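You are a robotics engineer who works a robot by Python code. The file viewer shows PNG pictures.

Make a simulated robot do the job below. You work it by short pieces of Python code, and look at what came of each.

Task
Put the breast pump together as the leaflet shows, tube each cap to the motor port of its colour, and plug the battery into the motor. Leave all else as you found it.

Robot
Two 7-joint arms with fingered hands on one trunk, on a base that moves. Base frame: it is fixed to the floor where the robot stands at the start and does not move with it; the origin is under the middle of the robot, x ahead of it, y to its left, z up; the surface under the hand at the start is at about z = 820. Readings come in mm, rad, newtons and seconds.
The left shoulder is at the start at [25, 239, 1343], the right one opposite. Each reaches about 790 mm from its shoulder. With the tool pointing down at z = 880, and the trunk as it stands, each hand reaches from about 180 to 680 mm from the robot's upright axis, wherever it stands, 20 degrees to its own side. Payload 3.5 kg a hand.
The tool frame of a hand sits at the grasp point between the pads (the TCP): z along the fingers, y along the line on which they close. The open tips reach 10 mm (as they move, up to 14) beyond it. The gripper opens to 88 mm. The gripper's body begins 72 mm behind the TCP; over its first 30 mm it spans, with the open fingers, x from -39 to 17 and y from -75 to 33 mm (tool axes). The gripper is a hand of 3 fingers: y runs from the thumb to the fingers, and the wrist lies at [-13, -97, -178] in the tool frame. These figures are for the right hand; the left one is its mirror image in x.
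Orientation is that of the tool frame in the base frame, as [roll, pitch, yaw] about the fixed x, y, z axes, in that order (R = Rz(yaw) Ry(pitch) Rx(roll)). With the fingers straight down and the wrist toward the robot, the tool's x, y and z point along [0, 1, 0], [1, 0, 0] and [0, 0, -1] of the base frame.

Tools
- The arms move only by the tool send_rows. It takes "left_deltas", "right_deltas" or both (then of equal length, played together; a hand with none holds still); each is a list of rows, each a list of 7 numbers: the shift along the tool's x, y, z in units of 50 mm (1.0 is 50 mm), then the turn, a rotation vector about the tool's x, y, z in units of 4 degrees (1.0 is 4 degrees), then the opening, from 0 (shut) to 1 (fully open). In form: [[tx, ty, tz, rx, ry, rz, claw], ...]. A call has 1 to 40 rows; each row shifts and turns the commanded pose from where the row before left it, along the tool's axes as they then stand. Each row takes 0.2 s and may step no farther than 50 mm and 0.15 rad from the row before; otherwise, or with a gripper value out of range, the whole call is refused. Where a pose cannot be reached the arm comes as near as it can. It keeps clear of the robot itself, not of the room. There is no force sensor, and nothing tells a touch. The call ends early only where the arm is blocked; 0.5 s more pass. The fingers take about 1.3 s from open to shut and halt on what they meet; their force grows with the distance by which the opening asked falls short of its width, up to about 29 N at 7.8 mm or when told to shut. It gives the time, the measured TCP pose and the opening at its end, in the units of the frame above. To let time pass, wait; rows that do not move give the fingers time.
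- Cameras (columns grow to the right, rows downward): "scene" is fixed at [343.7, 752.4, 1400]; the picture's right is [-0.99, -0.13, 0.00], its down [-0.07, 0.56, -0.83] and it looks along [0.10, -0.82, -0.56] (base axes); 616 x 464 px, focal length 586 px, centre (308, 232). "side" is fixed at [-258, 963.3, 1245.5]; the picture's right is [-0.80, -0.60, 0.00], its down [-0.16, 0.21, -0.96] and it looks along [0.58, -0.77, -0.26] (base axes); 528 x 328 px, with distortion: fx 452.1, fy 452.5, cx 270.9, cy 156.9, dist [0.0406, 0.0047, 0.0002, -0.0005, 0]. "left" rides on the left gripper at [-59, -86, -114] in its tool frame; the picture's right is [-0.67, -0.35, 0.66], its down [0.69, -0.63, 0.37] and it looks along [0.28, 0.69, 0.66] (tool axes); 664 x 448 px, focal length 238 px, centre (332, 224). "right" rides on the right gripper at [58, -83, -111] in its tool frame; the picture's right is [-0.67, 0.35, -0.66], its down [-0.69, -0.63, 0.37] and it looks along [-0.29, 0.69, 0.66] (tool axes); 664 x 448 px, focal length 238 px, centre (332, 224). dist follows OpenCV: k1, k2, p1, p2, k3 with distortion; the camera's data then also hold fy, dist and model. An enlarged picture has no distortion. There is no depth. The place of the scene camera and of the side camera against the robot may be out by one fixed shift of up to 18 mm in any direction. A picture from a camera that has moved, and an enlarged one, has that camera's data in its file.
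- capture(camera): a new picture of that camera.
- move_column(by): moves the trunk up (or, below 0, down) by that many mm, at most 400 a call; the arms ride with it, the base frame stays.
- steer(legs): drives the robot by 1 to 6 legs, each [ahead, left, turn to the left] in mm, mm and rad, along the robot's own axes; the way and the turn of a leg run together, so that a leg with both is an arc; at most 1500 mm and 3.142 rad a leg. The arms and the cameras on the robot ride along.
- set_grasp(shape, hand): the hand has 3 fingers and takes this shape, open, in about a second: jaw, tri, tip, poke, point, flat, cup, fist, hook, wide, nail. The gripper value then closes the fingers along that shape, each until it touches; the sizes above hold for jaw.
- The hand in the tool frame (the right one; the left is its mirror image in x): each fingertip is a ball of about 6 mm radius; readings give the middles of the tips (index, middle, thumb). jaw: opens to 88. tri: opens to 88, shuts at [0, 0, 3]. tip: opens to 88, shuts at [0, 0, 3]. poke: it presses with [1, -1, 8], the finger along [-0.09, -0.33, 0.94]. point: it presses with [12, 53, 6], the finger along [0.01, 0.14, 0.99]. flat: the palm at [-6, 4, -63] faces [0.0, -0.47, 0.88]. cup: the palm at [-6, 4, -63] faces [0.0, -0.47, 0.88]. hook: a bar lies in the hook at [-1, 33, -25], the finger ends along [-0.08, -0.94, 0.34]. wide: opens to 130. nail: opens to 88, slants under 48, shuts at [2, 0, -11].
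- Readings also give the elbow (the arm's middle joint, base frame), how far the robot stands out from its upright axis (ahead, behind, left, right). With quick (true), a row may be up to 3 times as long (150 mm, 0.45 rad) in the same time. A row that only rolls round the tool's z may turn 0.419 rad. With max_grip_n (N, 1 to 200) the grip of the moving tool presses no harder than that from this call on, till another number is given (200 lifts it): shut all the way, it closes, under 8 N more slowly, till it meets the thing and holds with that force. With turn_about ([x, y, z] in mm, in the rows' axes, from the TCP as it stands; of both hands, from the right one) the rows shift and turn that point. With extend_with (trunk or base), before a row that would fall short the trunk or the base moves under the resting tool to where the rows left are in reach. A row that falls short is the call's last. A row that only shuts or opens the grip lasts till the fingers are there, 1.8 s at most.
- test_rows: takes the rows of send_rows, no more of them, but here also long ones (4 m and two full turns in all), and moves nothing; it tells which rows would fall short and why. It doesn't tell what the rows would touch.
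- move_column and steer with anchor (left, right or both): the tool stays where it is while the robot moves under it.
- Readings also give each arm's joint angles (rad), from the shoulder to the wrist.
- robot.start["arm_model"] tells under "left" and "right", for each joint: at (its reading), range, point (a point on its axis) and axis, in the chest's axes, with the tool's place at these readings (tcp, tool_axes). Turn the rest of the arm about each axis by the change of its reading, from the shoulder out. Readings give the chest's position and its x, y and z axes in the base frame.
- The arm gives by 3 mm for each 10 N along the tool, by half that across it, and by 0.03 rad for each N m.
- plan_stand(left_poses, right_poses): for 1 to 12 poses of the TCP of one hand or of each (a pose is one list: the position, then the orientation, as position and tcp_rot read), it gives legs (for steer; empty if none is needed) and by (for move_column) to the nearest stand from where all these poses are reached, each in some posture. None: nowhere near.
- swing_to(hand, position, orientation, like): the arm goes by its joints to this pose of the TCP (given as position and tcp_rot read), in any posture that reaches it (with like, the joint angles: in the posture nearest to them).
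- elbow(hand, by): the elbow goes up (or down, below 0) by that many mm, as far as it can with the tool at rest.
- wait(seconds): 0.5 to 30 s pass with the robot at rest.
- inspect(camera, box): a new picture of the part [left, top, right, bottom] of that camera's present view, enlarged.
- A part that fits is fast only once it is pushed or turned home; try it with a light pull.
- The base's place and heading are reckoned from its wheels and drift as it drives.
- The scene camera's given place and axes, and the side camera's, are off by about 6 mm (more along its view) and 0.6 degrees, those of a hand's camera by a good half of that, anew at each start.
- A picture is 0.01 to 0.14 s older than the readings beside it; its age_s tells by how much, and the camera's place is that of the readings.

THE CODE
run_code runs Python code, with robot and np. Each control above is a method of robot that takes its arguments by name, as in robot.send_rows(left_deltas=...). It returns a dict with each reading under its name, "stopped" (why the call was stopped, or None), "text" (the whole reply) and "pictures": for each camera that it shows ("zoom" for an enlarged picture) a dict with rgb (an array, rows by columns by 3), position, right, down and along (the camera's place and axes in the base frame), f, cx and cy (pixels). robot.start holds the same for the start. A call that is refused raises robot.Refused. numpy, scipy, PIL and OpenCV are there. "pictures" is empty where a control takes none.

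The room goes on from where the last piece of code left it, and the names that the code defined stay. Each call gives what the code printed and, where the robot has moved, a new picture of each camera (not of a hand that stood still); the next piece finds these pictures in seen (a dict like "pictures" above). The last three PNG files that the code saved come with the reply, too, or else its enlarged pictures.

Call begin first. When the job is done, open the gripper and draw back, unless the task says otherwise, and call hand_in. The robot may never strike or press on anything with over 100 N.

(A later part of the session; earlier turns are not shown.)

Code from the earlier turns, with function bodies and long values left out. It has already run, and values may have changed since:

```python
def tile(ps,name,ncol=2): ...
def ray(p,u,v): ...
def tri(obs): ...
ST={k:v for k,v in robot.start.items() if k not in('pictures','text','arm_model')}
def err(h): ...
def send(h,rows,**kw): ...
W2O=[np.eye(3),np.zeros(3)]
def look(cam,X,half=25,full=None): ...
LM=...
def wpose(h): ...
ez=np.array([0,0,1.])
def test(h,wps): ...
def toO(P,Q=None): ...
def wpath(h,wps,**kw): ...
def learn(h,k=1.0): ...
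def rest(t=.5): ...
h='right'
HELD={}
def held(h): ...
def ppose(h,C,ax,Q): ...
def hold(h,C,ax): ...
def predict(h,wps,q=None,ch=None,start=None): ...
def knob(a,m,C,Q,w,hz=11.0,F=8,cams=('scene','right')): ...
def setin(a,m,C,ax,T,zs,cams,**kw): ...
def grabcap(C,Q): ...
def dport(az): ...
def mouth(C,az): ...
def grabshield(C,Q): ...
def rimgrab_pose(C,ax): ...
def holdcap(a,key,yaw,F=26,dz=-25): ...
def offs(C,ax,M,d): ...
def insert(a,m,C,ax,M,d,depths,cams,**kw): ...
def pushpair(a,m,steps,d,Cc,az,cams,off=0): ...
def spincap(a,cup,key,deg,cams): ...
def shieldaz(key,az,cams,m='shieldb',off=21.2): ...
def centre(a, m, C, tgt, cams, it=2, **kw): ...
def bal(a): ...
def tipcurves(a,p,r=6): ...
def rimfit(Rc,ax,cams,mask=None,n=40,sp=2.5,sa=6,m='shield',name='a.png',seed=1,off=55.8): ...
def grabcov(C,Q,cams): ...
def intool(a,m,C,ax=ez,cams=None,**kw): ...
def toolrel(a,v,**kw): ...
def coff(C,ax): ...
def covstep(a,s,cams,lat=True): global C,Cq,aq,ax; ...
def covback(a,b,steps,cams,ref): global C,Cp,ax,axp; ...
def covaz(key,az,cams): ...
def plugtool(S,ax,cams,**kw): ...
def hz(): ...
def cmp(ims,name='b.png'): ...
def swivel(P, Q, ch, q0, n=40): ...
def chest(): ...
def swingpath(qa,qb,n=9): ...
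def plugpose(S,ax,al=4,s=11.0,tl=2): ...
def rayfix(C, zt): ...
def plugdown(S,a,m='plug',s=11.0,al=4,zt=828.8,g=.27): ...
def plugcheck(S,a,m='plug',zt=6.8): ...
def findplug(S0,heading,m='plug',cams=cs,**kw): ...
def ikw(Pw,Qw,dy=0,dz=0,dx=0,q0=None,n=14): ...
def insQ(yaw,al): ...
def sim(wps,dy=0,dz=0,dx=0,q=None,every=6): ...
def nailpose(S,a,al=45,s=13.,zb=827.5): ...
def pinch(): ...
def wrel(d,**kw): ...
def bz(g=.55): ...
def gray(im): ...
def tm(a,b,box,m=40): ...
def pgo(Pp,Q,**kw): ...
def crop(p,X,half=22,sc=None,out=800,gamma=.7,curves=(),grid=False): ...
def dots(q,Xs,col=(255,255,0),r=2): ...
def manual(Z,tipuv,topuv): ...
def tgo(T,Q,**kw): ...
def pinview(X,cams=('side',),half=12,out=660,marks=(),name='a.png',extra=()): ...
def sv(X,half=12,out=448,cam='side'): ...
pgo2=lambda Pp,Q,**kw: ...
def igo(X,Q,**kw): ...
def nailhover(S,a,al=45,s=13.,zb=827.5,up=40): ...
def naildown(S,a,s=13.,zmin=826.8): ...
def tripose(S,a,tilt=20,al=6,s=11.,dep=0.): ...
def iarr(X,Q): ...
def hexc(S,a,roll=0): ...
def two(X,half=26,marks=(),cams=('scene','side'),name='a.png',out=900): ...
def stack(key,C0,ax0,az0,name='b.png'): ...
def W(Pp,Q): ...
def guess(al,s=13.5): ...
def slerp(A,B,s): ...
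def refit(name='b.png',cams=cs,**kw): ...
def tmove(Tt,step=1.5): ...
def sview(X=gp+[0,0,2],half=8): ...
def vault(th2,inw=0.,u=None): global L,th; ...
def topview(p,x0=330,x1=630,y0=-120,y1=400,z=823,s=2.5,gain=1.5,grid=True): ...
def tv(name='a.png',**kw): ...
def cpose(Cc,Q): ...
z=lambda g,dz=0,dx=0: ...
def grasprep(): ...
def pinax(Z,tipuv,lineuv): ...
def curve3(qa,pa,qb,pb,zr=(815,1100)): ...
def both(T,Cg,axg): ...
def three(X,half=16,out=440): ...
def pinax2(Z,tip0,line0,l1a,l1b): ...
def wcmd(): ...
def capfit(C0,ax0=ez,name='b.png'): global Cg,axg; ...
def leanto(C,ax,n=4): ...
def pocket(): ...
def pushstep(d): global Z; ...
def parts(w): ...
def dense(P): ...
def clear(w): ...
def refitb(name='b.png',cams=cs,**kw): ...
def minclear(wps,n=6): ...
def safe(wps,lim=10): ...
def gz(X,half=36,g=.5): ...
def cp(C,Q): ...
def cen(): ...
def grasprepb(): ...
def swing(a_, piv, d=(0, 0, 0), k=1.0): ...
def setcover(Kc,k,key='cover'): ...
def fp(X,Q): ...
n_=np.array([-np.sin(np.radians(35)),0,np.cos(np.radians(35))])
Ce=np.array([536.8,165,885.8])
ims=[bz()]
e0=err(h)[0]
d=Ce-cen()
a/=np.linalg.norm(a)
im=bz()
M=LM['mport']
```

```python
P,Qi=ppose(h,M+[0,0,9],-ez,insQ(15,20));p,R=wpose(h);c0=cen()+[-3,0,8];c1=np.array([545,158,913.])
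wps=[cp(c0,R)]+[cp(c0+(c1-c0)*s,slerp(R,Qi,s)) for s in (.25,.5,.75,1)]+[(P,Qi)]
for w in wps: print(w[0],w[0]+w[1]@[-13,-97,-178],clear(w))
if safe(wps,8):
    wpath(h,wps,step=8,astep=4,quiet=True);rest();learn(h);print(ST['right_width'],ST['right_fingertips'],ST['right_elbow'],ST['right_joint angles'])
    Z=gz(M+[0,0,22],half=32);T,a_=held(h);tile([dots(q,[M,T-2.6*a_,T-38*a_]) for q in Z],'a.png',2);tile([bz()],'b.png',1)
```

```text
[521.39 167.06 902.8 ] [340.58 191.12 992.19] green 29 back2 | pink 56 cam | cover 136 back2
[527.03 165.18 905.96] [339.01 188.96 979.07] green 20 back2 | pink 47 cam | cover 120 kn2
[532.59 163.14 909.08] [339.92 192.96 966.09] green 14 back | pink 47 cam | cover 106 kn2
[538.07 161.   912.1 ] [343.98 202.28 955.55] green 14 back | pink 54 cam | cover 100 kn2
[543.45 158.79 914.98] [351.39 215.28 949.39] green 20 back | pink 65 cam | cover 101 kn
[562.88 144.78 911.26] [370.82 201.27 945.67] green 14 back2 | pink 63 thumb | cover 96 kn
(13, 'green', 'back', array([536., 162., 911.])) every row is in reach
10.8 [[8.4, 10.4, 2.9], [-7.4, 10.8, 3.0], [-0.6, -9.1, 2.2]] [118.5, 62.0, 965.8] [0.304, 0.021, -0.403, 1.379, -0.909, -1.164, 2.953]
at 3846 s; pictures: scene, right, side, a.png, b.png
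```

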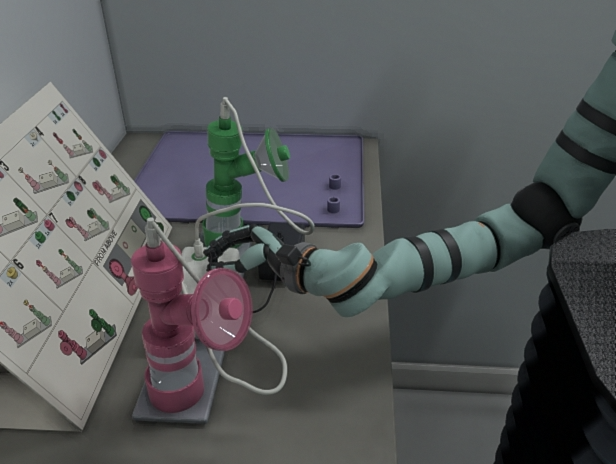

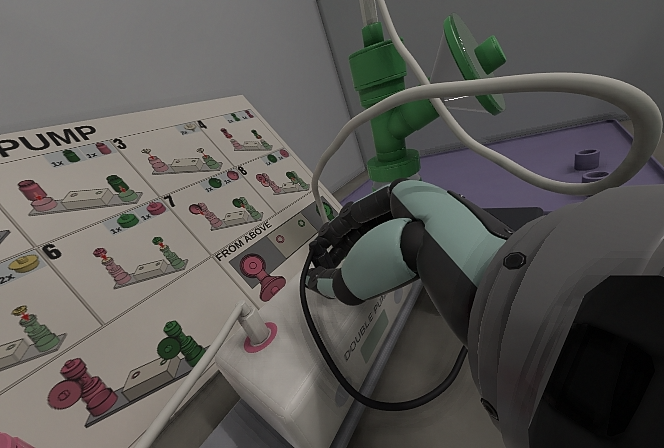

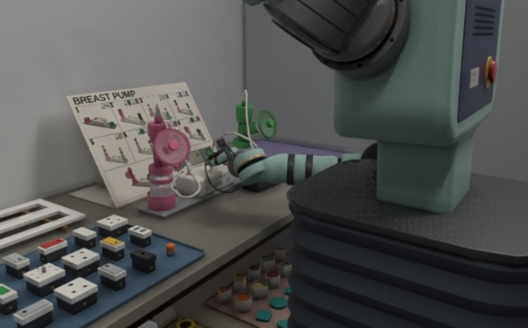

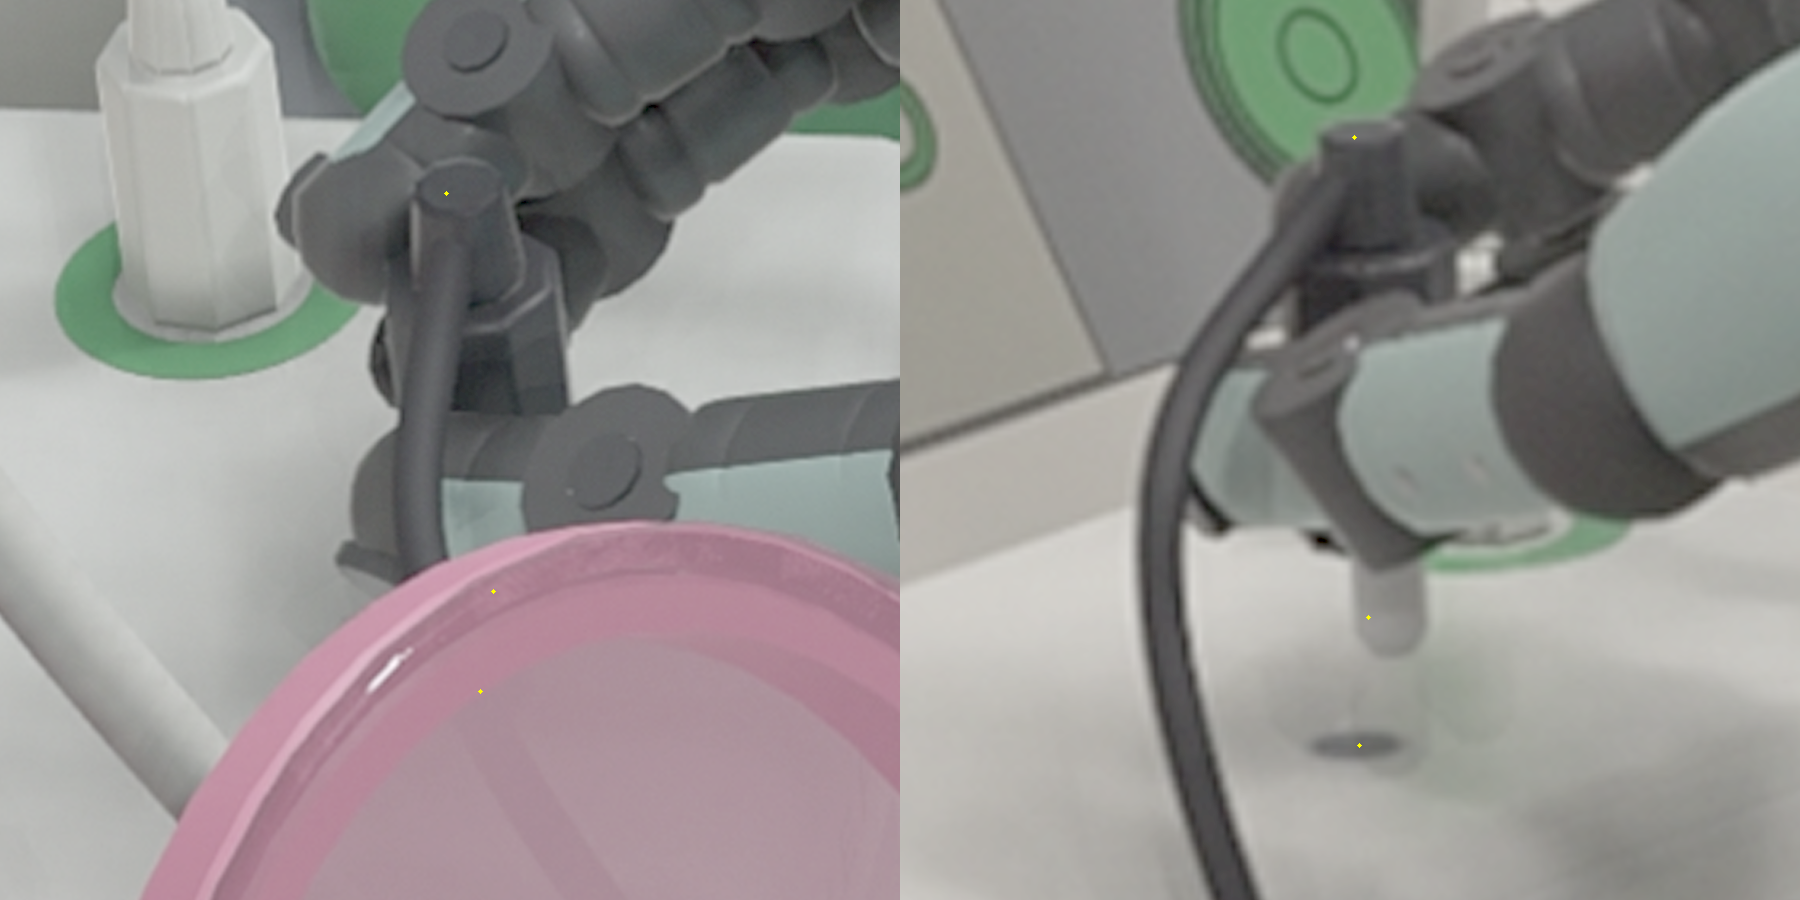

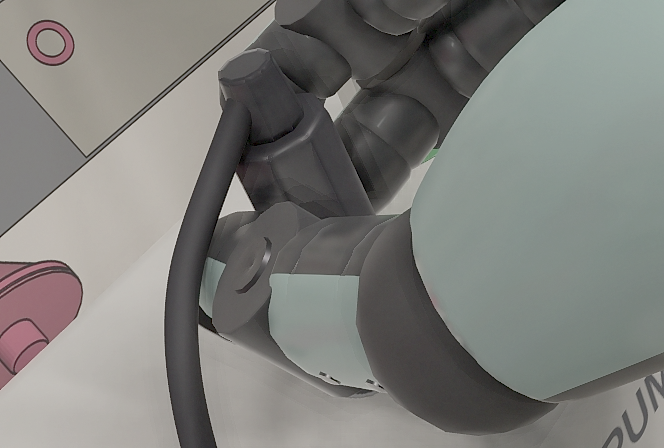

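```python
Pm0,Qm=P.copy(),Qi.copy()
wps=[(Pm0+[-48,8,3],Qm)]
if safe(wps,8):
    wpath(h,wps,step=8,quiet=True);rest()
    T,a_=held(h);Z=gz(T+[0,0,16],half=28);tile([dots(q,[T-2.6*a_,T-38*a_]) for q in Z],'a.png',2)
```

```text
(5, 'green', 'back', array([515., 153., 914.])) every row is in reach
at 3846 s; pictures: scene, side
```

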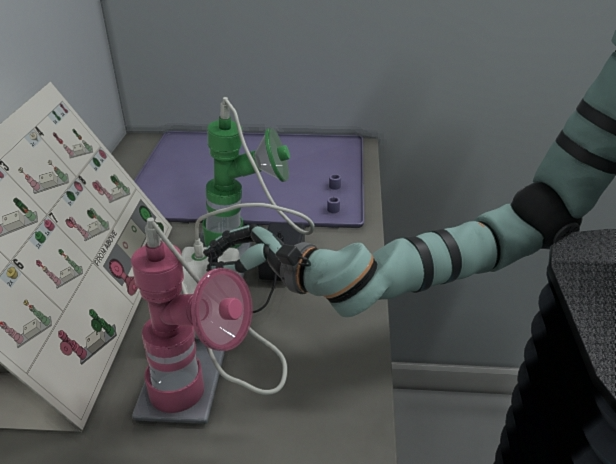

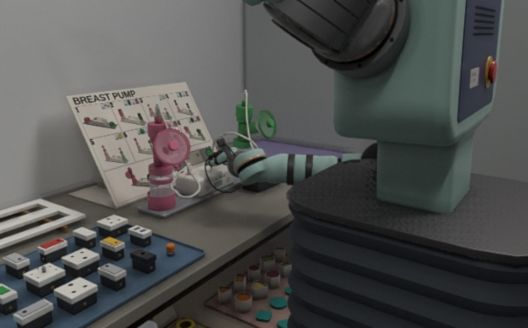

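```python
wps=[(Pm0+[-54,13,0],Qm)]
if safe(wps,8):
    wpath(h,wps,step=8,quiet=True);rest()
    T,a_=held(h);Z=gz(T+[0,0,16],half=28);tile([dots(q,[T-2.6*a_,T-38*a_]) for q in Z],'a.png',2)
```

```text
(10, 'green', 'back', array([517., 156., 911.])) every row is in reach
at 3849 s; pictures: scene, right, side, a.png
```

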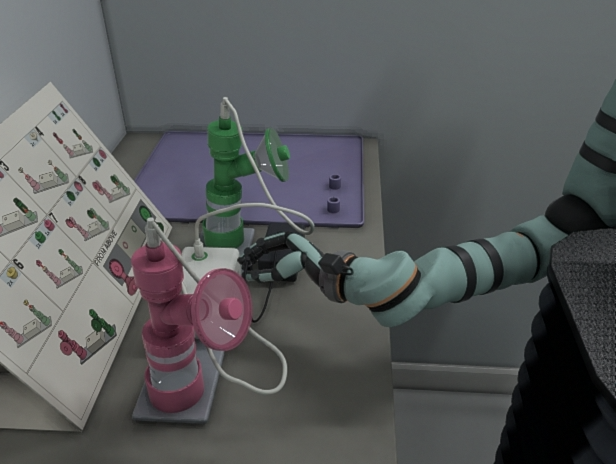

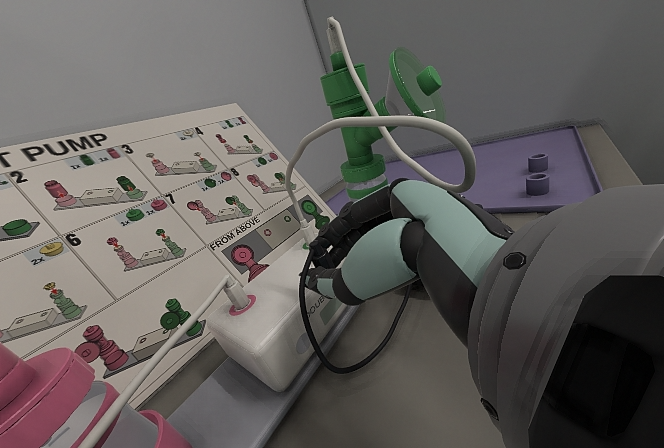

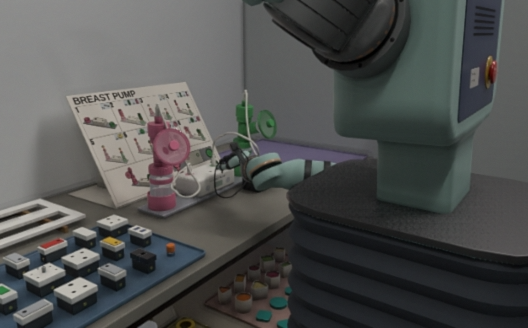

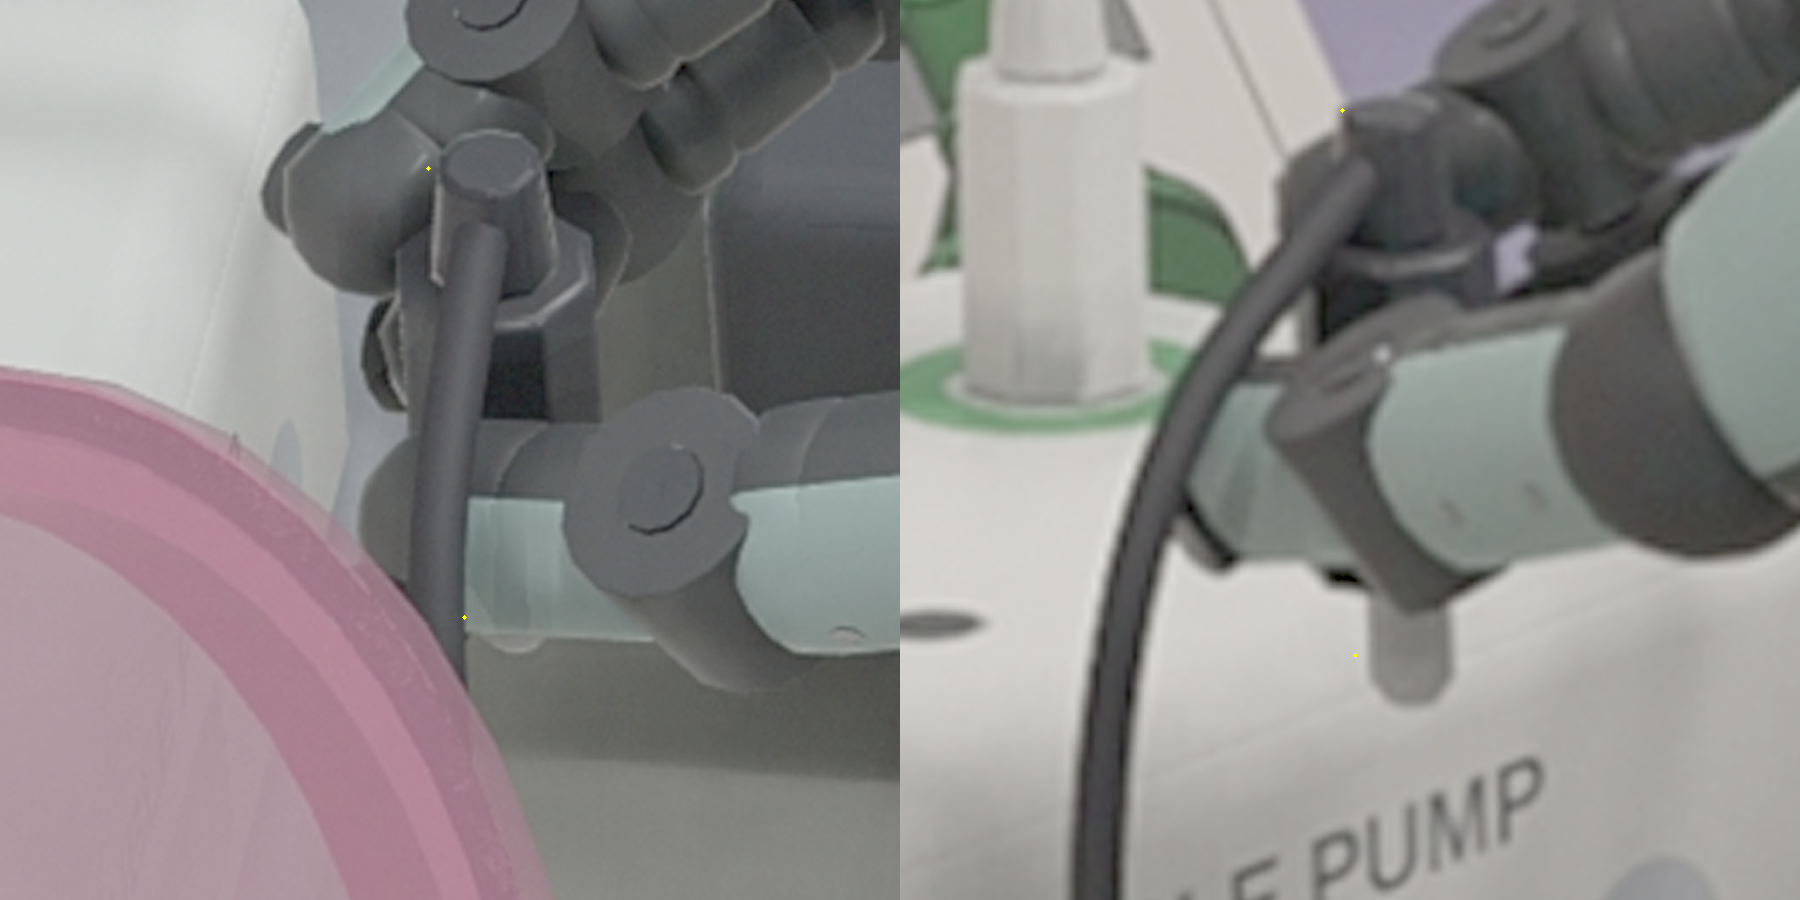

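```python
B,a_=manual(Z,[(516,611),(511,665)],[(491,164),(492,113)])
Uh,_=tri([(Z[0],491,164),(Z[1],492,113)]);LB=np.linalg.norm(B-Uh)
hold(h,B+2.6*a_,a_)
P,Q2=ppose(h,M+[0,0,4],-ez,wpose(h)[1])
wps=[(P+[-20,5,5],Q2),(P+[0,0,2],Q2)]
if safe(wps,6):
    wpath(h,wps,step=6,astep=2,quiet=True);rest();learn(h);print(held(h),ST['right_width'])
    Z=gz(M+[0,0,22],half=28);T,a_=held(h);tile([dots(q,[M,T-2.6*a_,T-(LB+2.6)*a_]) for q in Z],'a.png',2)
```

```text
tip [511.01 155.78 891.68] [0.08 0.08] top [509.91 157.33 928.03] [0.01 0.01] len 36.39989116821593 tilt [ 1.73 -2.44] | tool tip [-18.46  -1.13   4.99] ax [-0.92 -0.13  0.37]
(11, 'green', 'back', array([518., 157., 911.])) every row is in reach
(array([566.57, 144.22, 888.03]), array([-0.,  0., -1.])) 10.8
at 3852 s; pictures: scene, right, side, a.png
```

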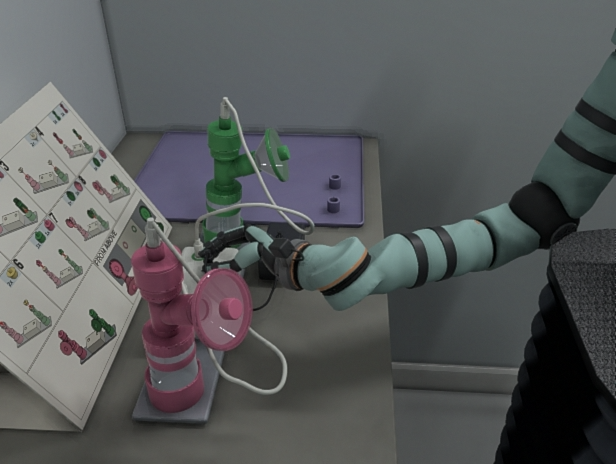

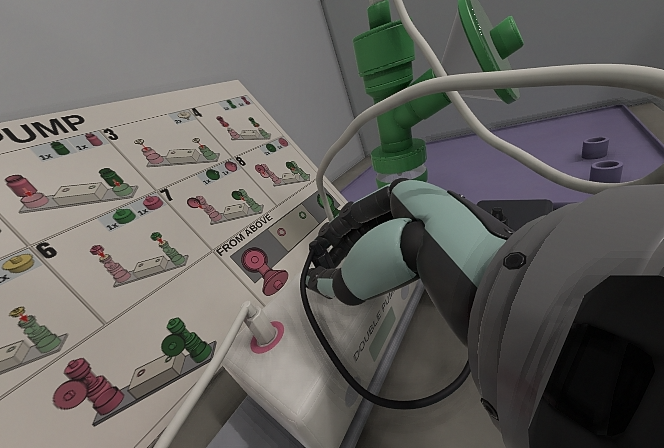

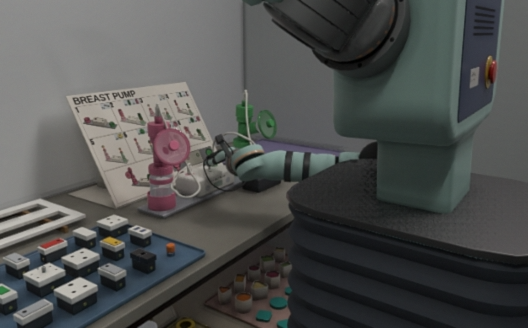

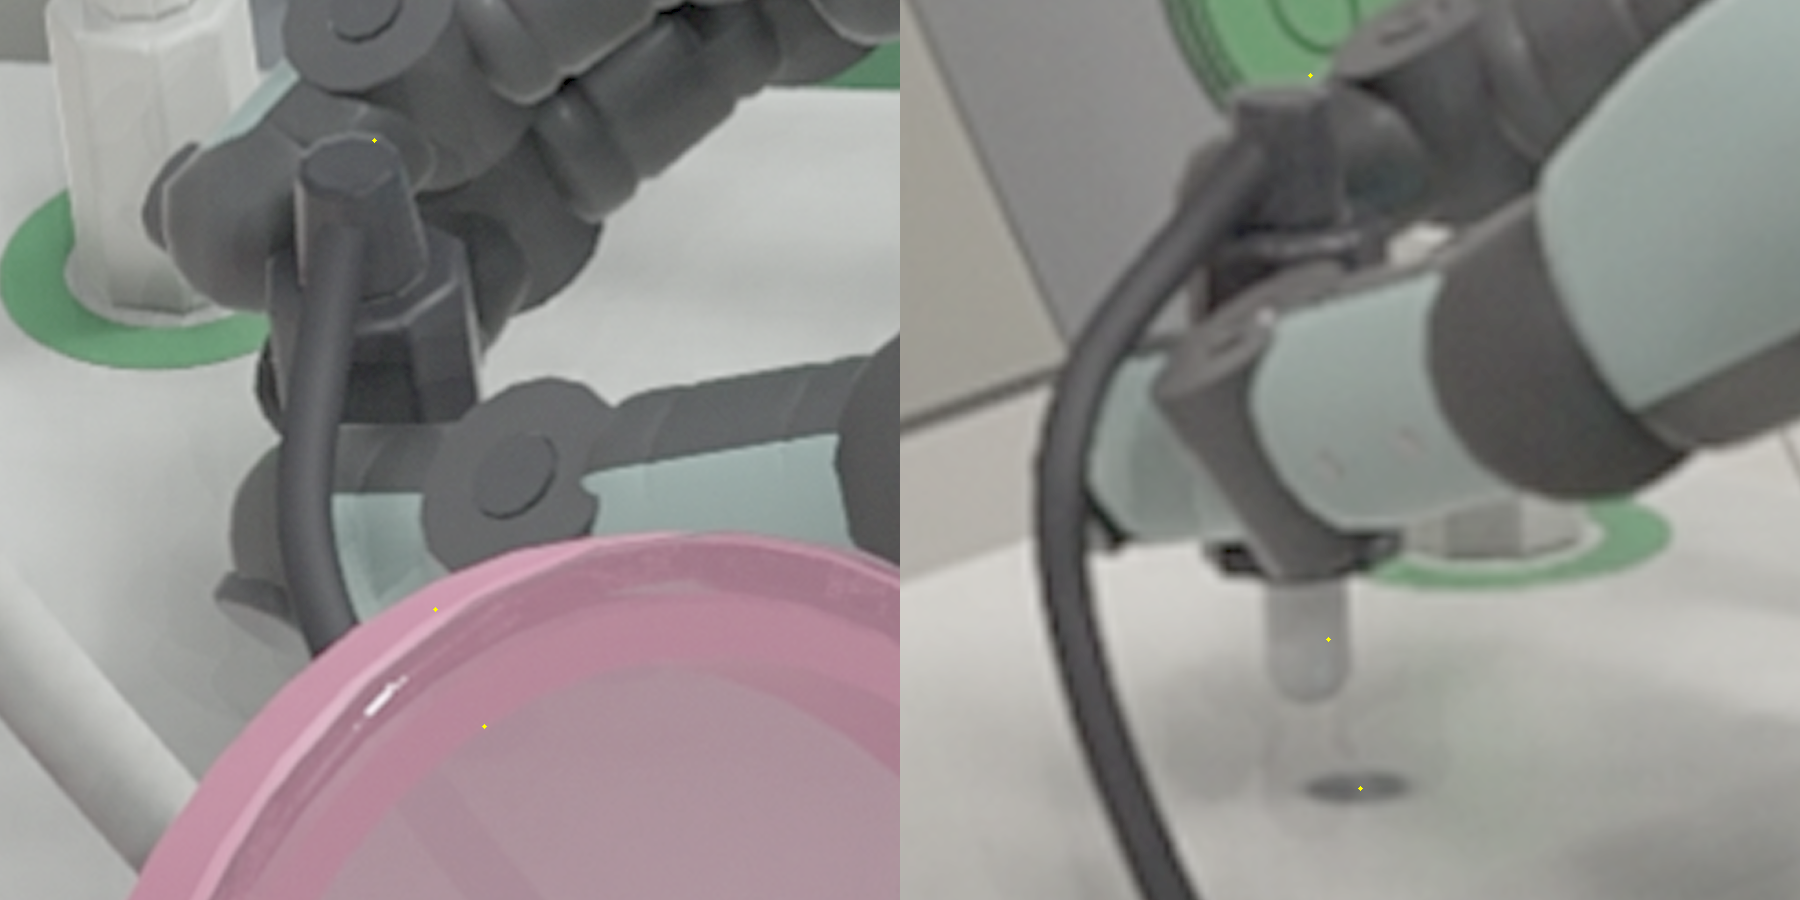

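```python
def ballfrom(Z,topuv,sideuv):
    U_,e=tri([(Z[0],*topuv[0]),(Z[1],*topuv[1])]);B_=U_+LB*held(h)[1]
    o,d=ray(Z[1],*sideuv);B2=o+d*((B_-o)@d);print('top',U_,e,'ball',B_,'on side ray',B2);return B2
B=ballfrom(Z,[(348,168),(382,97)],(408,660))
o,d=ray(Z[1],457,788);Mh=o+d*((M-o)@d);print('hole',Mh)
d=Mh+[0,0,2.6+2.0]-B;print(d);wrel(d,step=1.2)
Z=gz(M+[0,0,20],half=28);tile([dots(q,[Mh,Mh+[0,0,4.6],Mh+[0,0,4.6+LB]]) for q in Z],'a.png',2)
```

```text
top [568.22 145.17 925.61] [0.04 0.04] ball [568.1  145.29 889.21] on side ray [567.75 144.92 889.24]
hole [564.59 144.15 881.29]
[-3.16 -0.77 -3.35]
at 3853 s; pictures: scene, right, side, a.png
```

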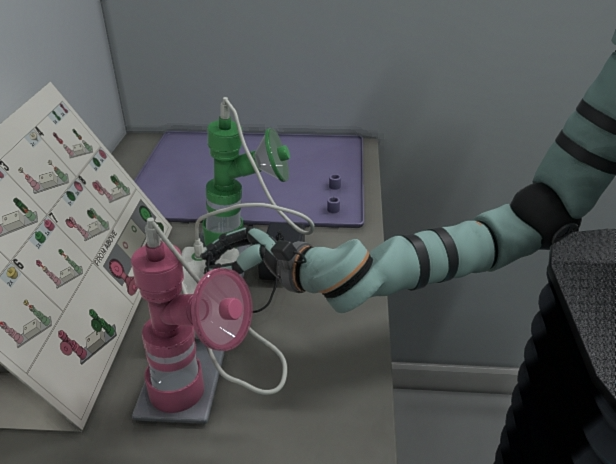

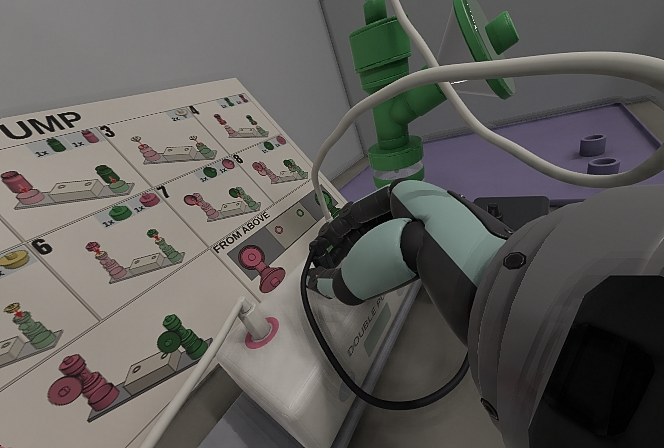

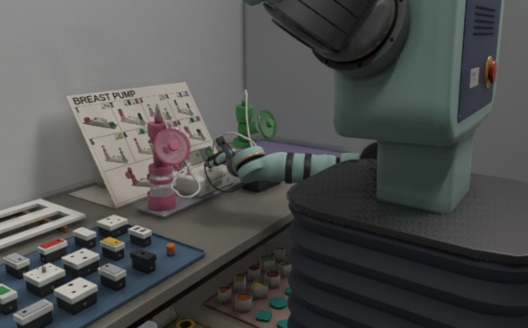

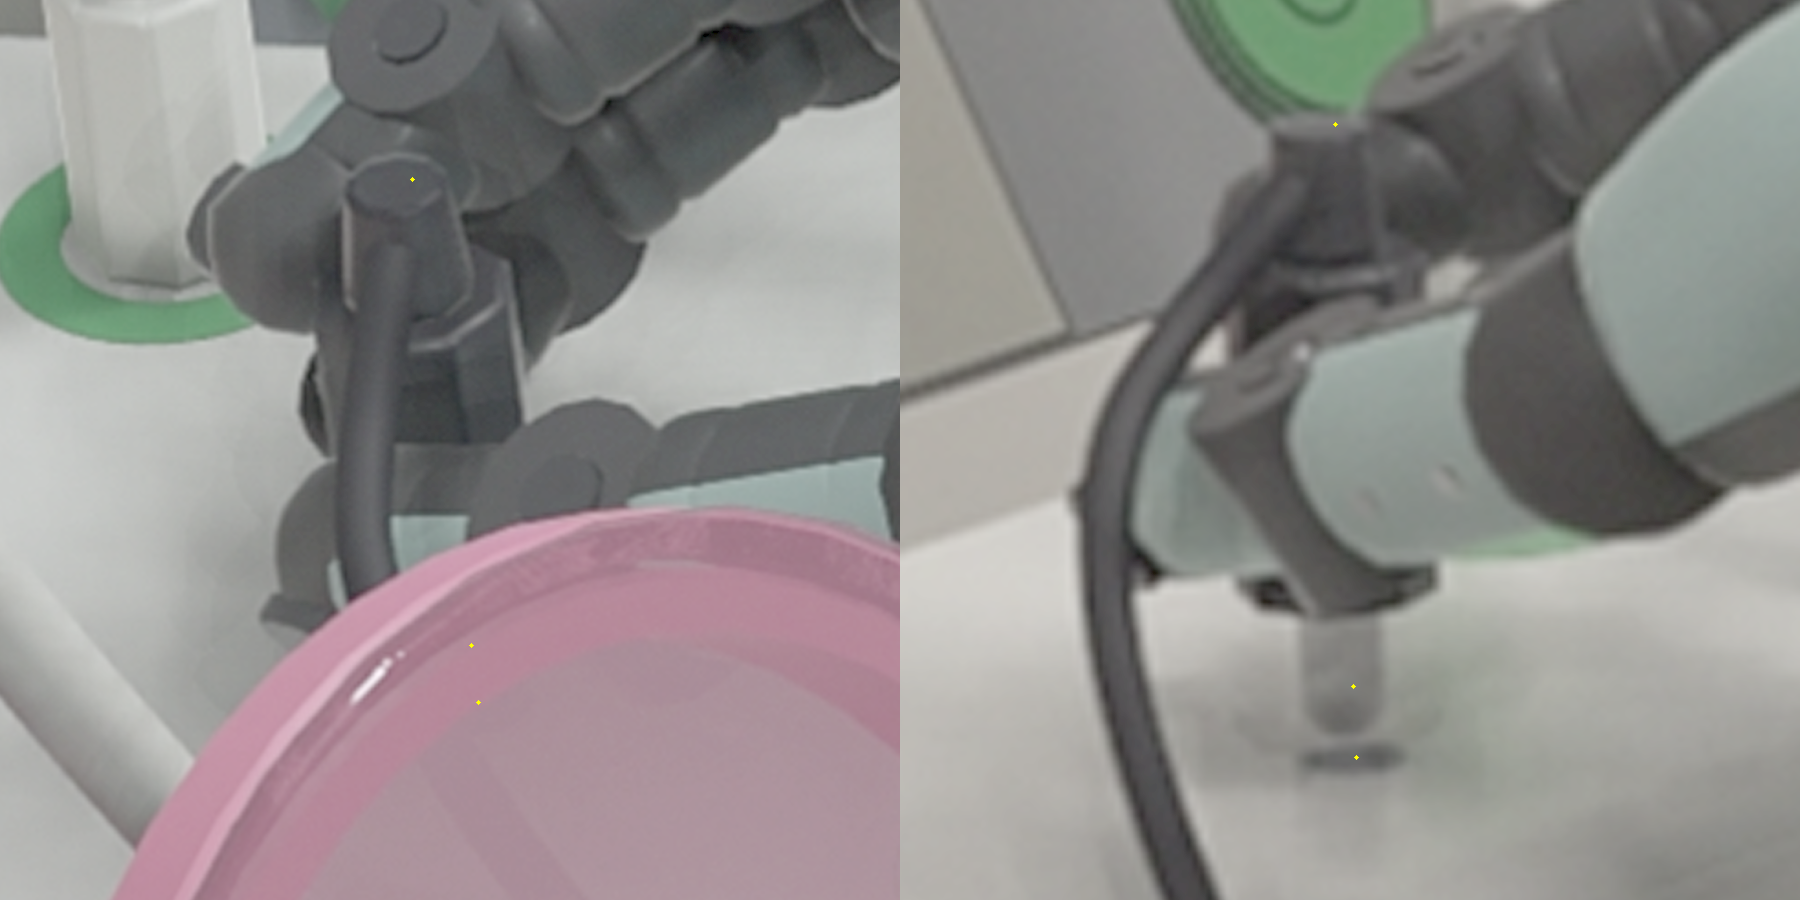

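```python
B=ballfrom(Z,[(395,186),(420,126)],(442,694))
d=Mh-B;d[2]=-.5;print(d);wrel(d*[1.15,1.15,1],step=1);e0=err(h)[0]
Z0=gz(M+[0,0,20],half=28)
wrel([0,0,-3.5],step=.8);print(err(h)[0]-e0,ST['right_width'])
Z=gz(M+[0,0,20],half=28);tile([dots(q,[Mh,Mh+[0,0,3.6+LB]]) for q in Z0]+[dots(q,[Mh,Mh+[0,0,LB]]) for q in Z],'a.png',2)
```

```text
top [565.59 144.58 922.07] [0.04 0.04] ball [565.47 144.7  885.67] on side ray [565.22 144.57 885.4 ]
[-0.63 -0.42 -0.5 ]
[0.6 0.5 0.1] 10.9
at 3856 s; pictures: scene, side, a.png
```

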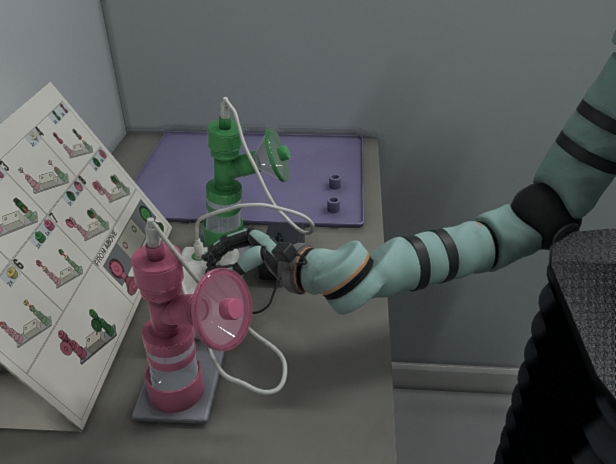

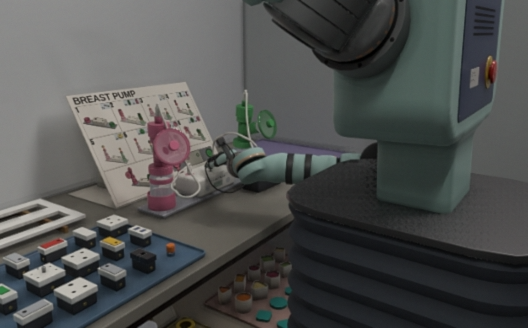

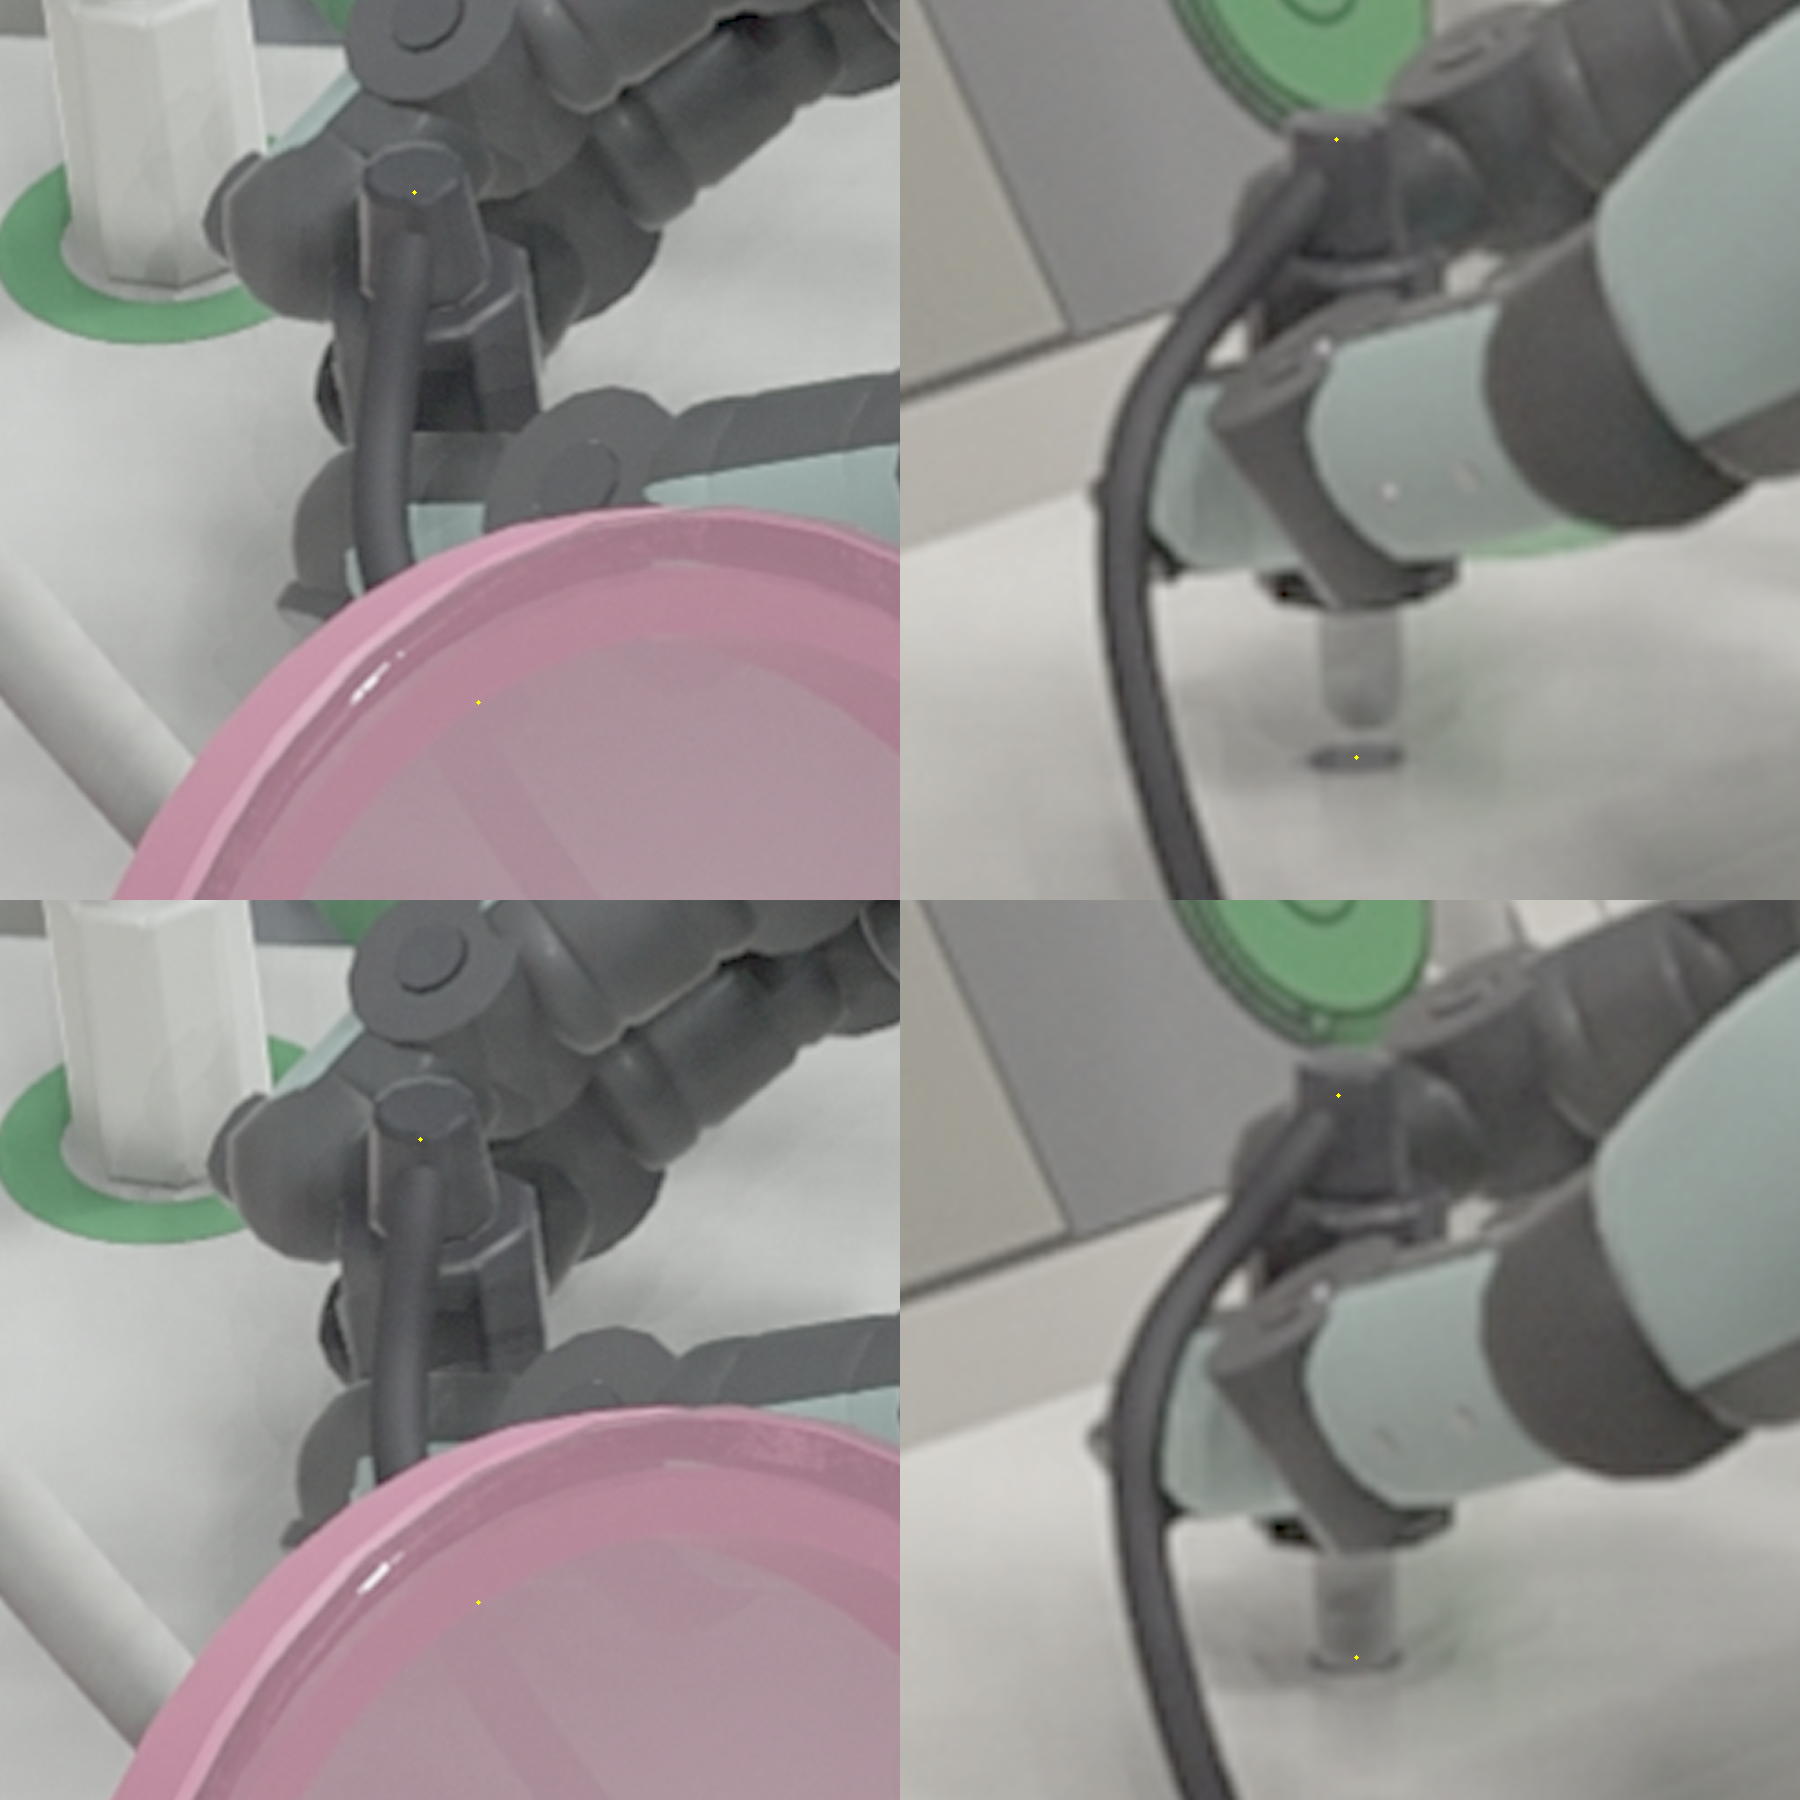

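```python
send(h,[[0,0,0,0,0,0,0.]],max_grip_n=6)
ZZ=[]
for i in range(2):
    wrel([.15,0,-1.7],step=.8);print(err(h)[0]-e0,ST['right_width'])
    Z=gz(M+[0,0,20],half=28);ZZ+=Z
tile([dots(q,[Mh,Mh+[0,0,34.5],Mh+[0,0,29.5]]) for q in ZZ],'a.png',2)
```

```text
[ 1.15 -1.    0.1 ] 10.0
[ 0.3 -0.8  0.5] 8.8
at 3860 s; pictures: scene, right, side, a.png
```

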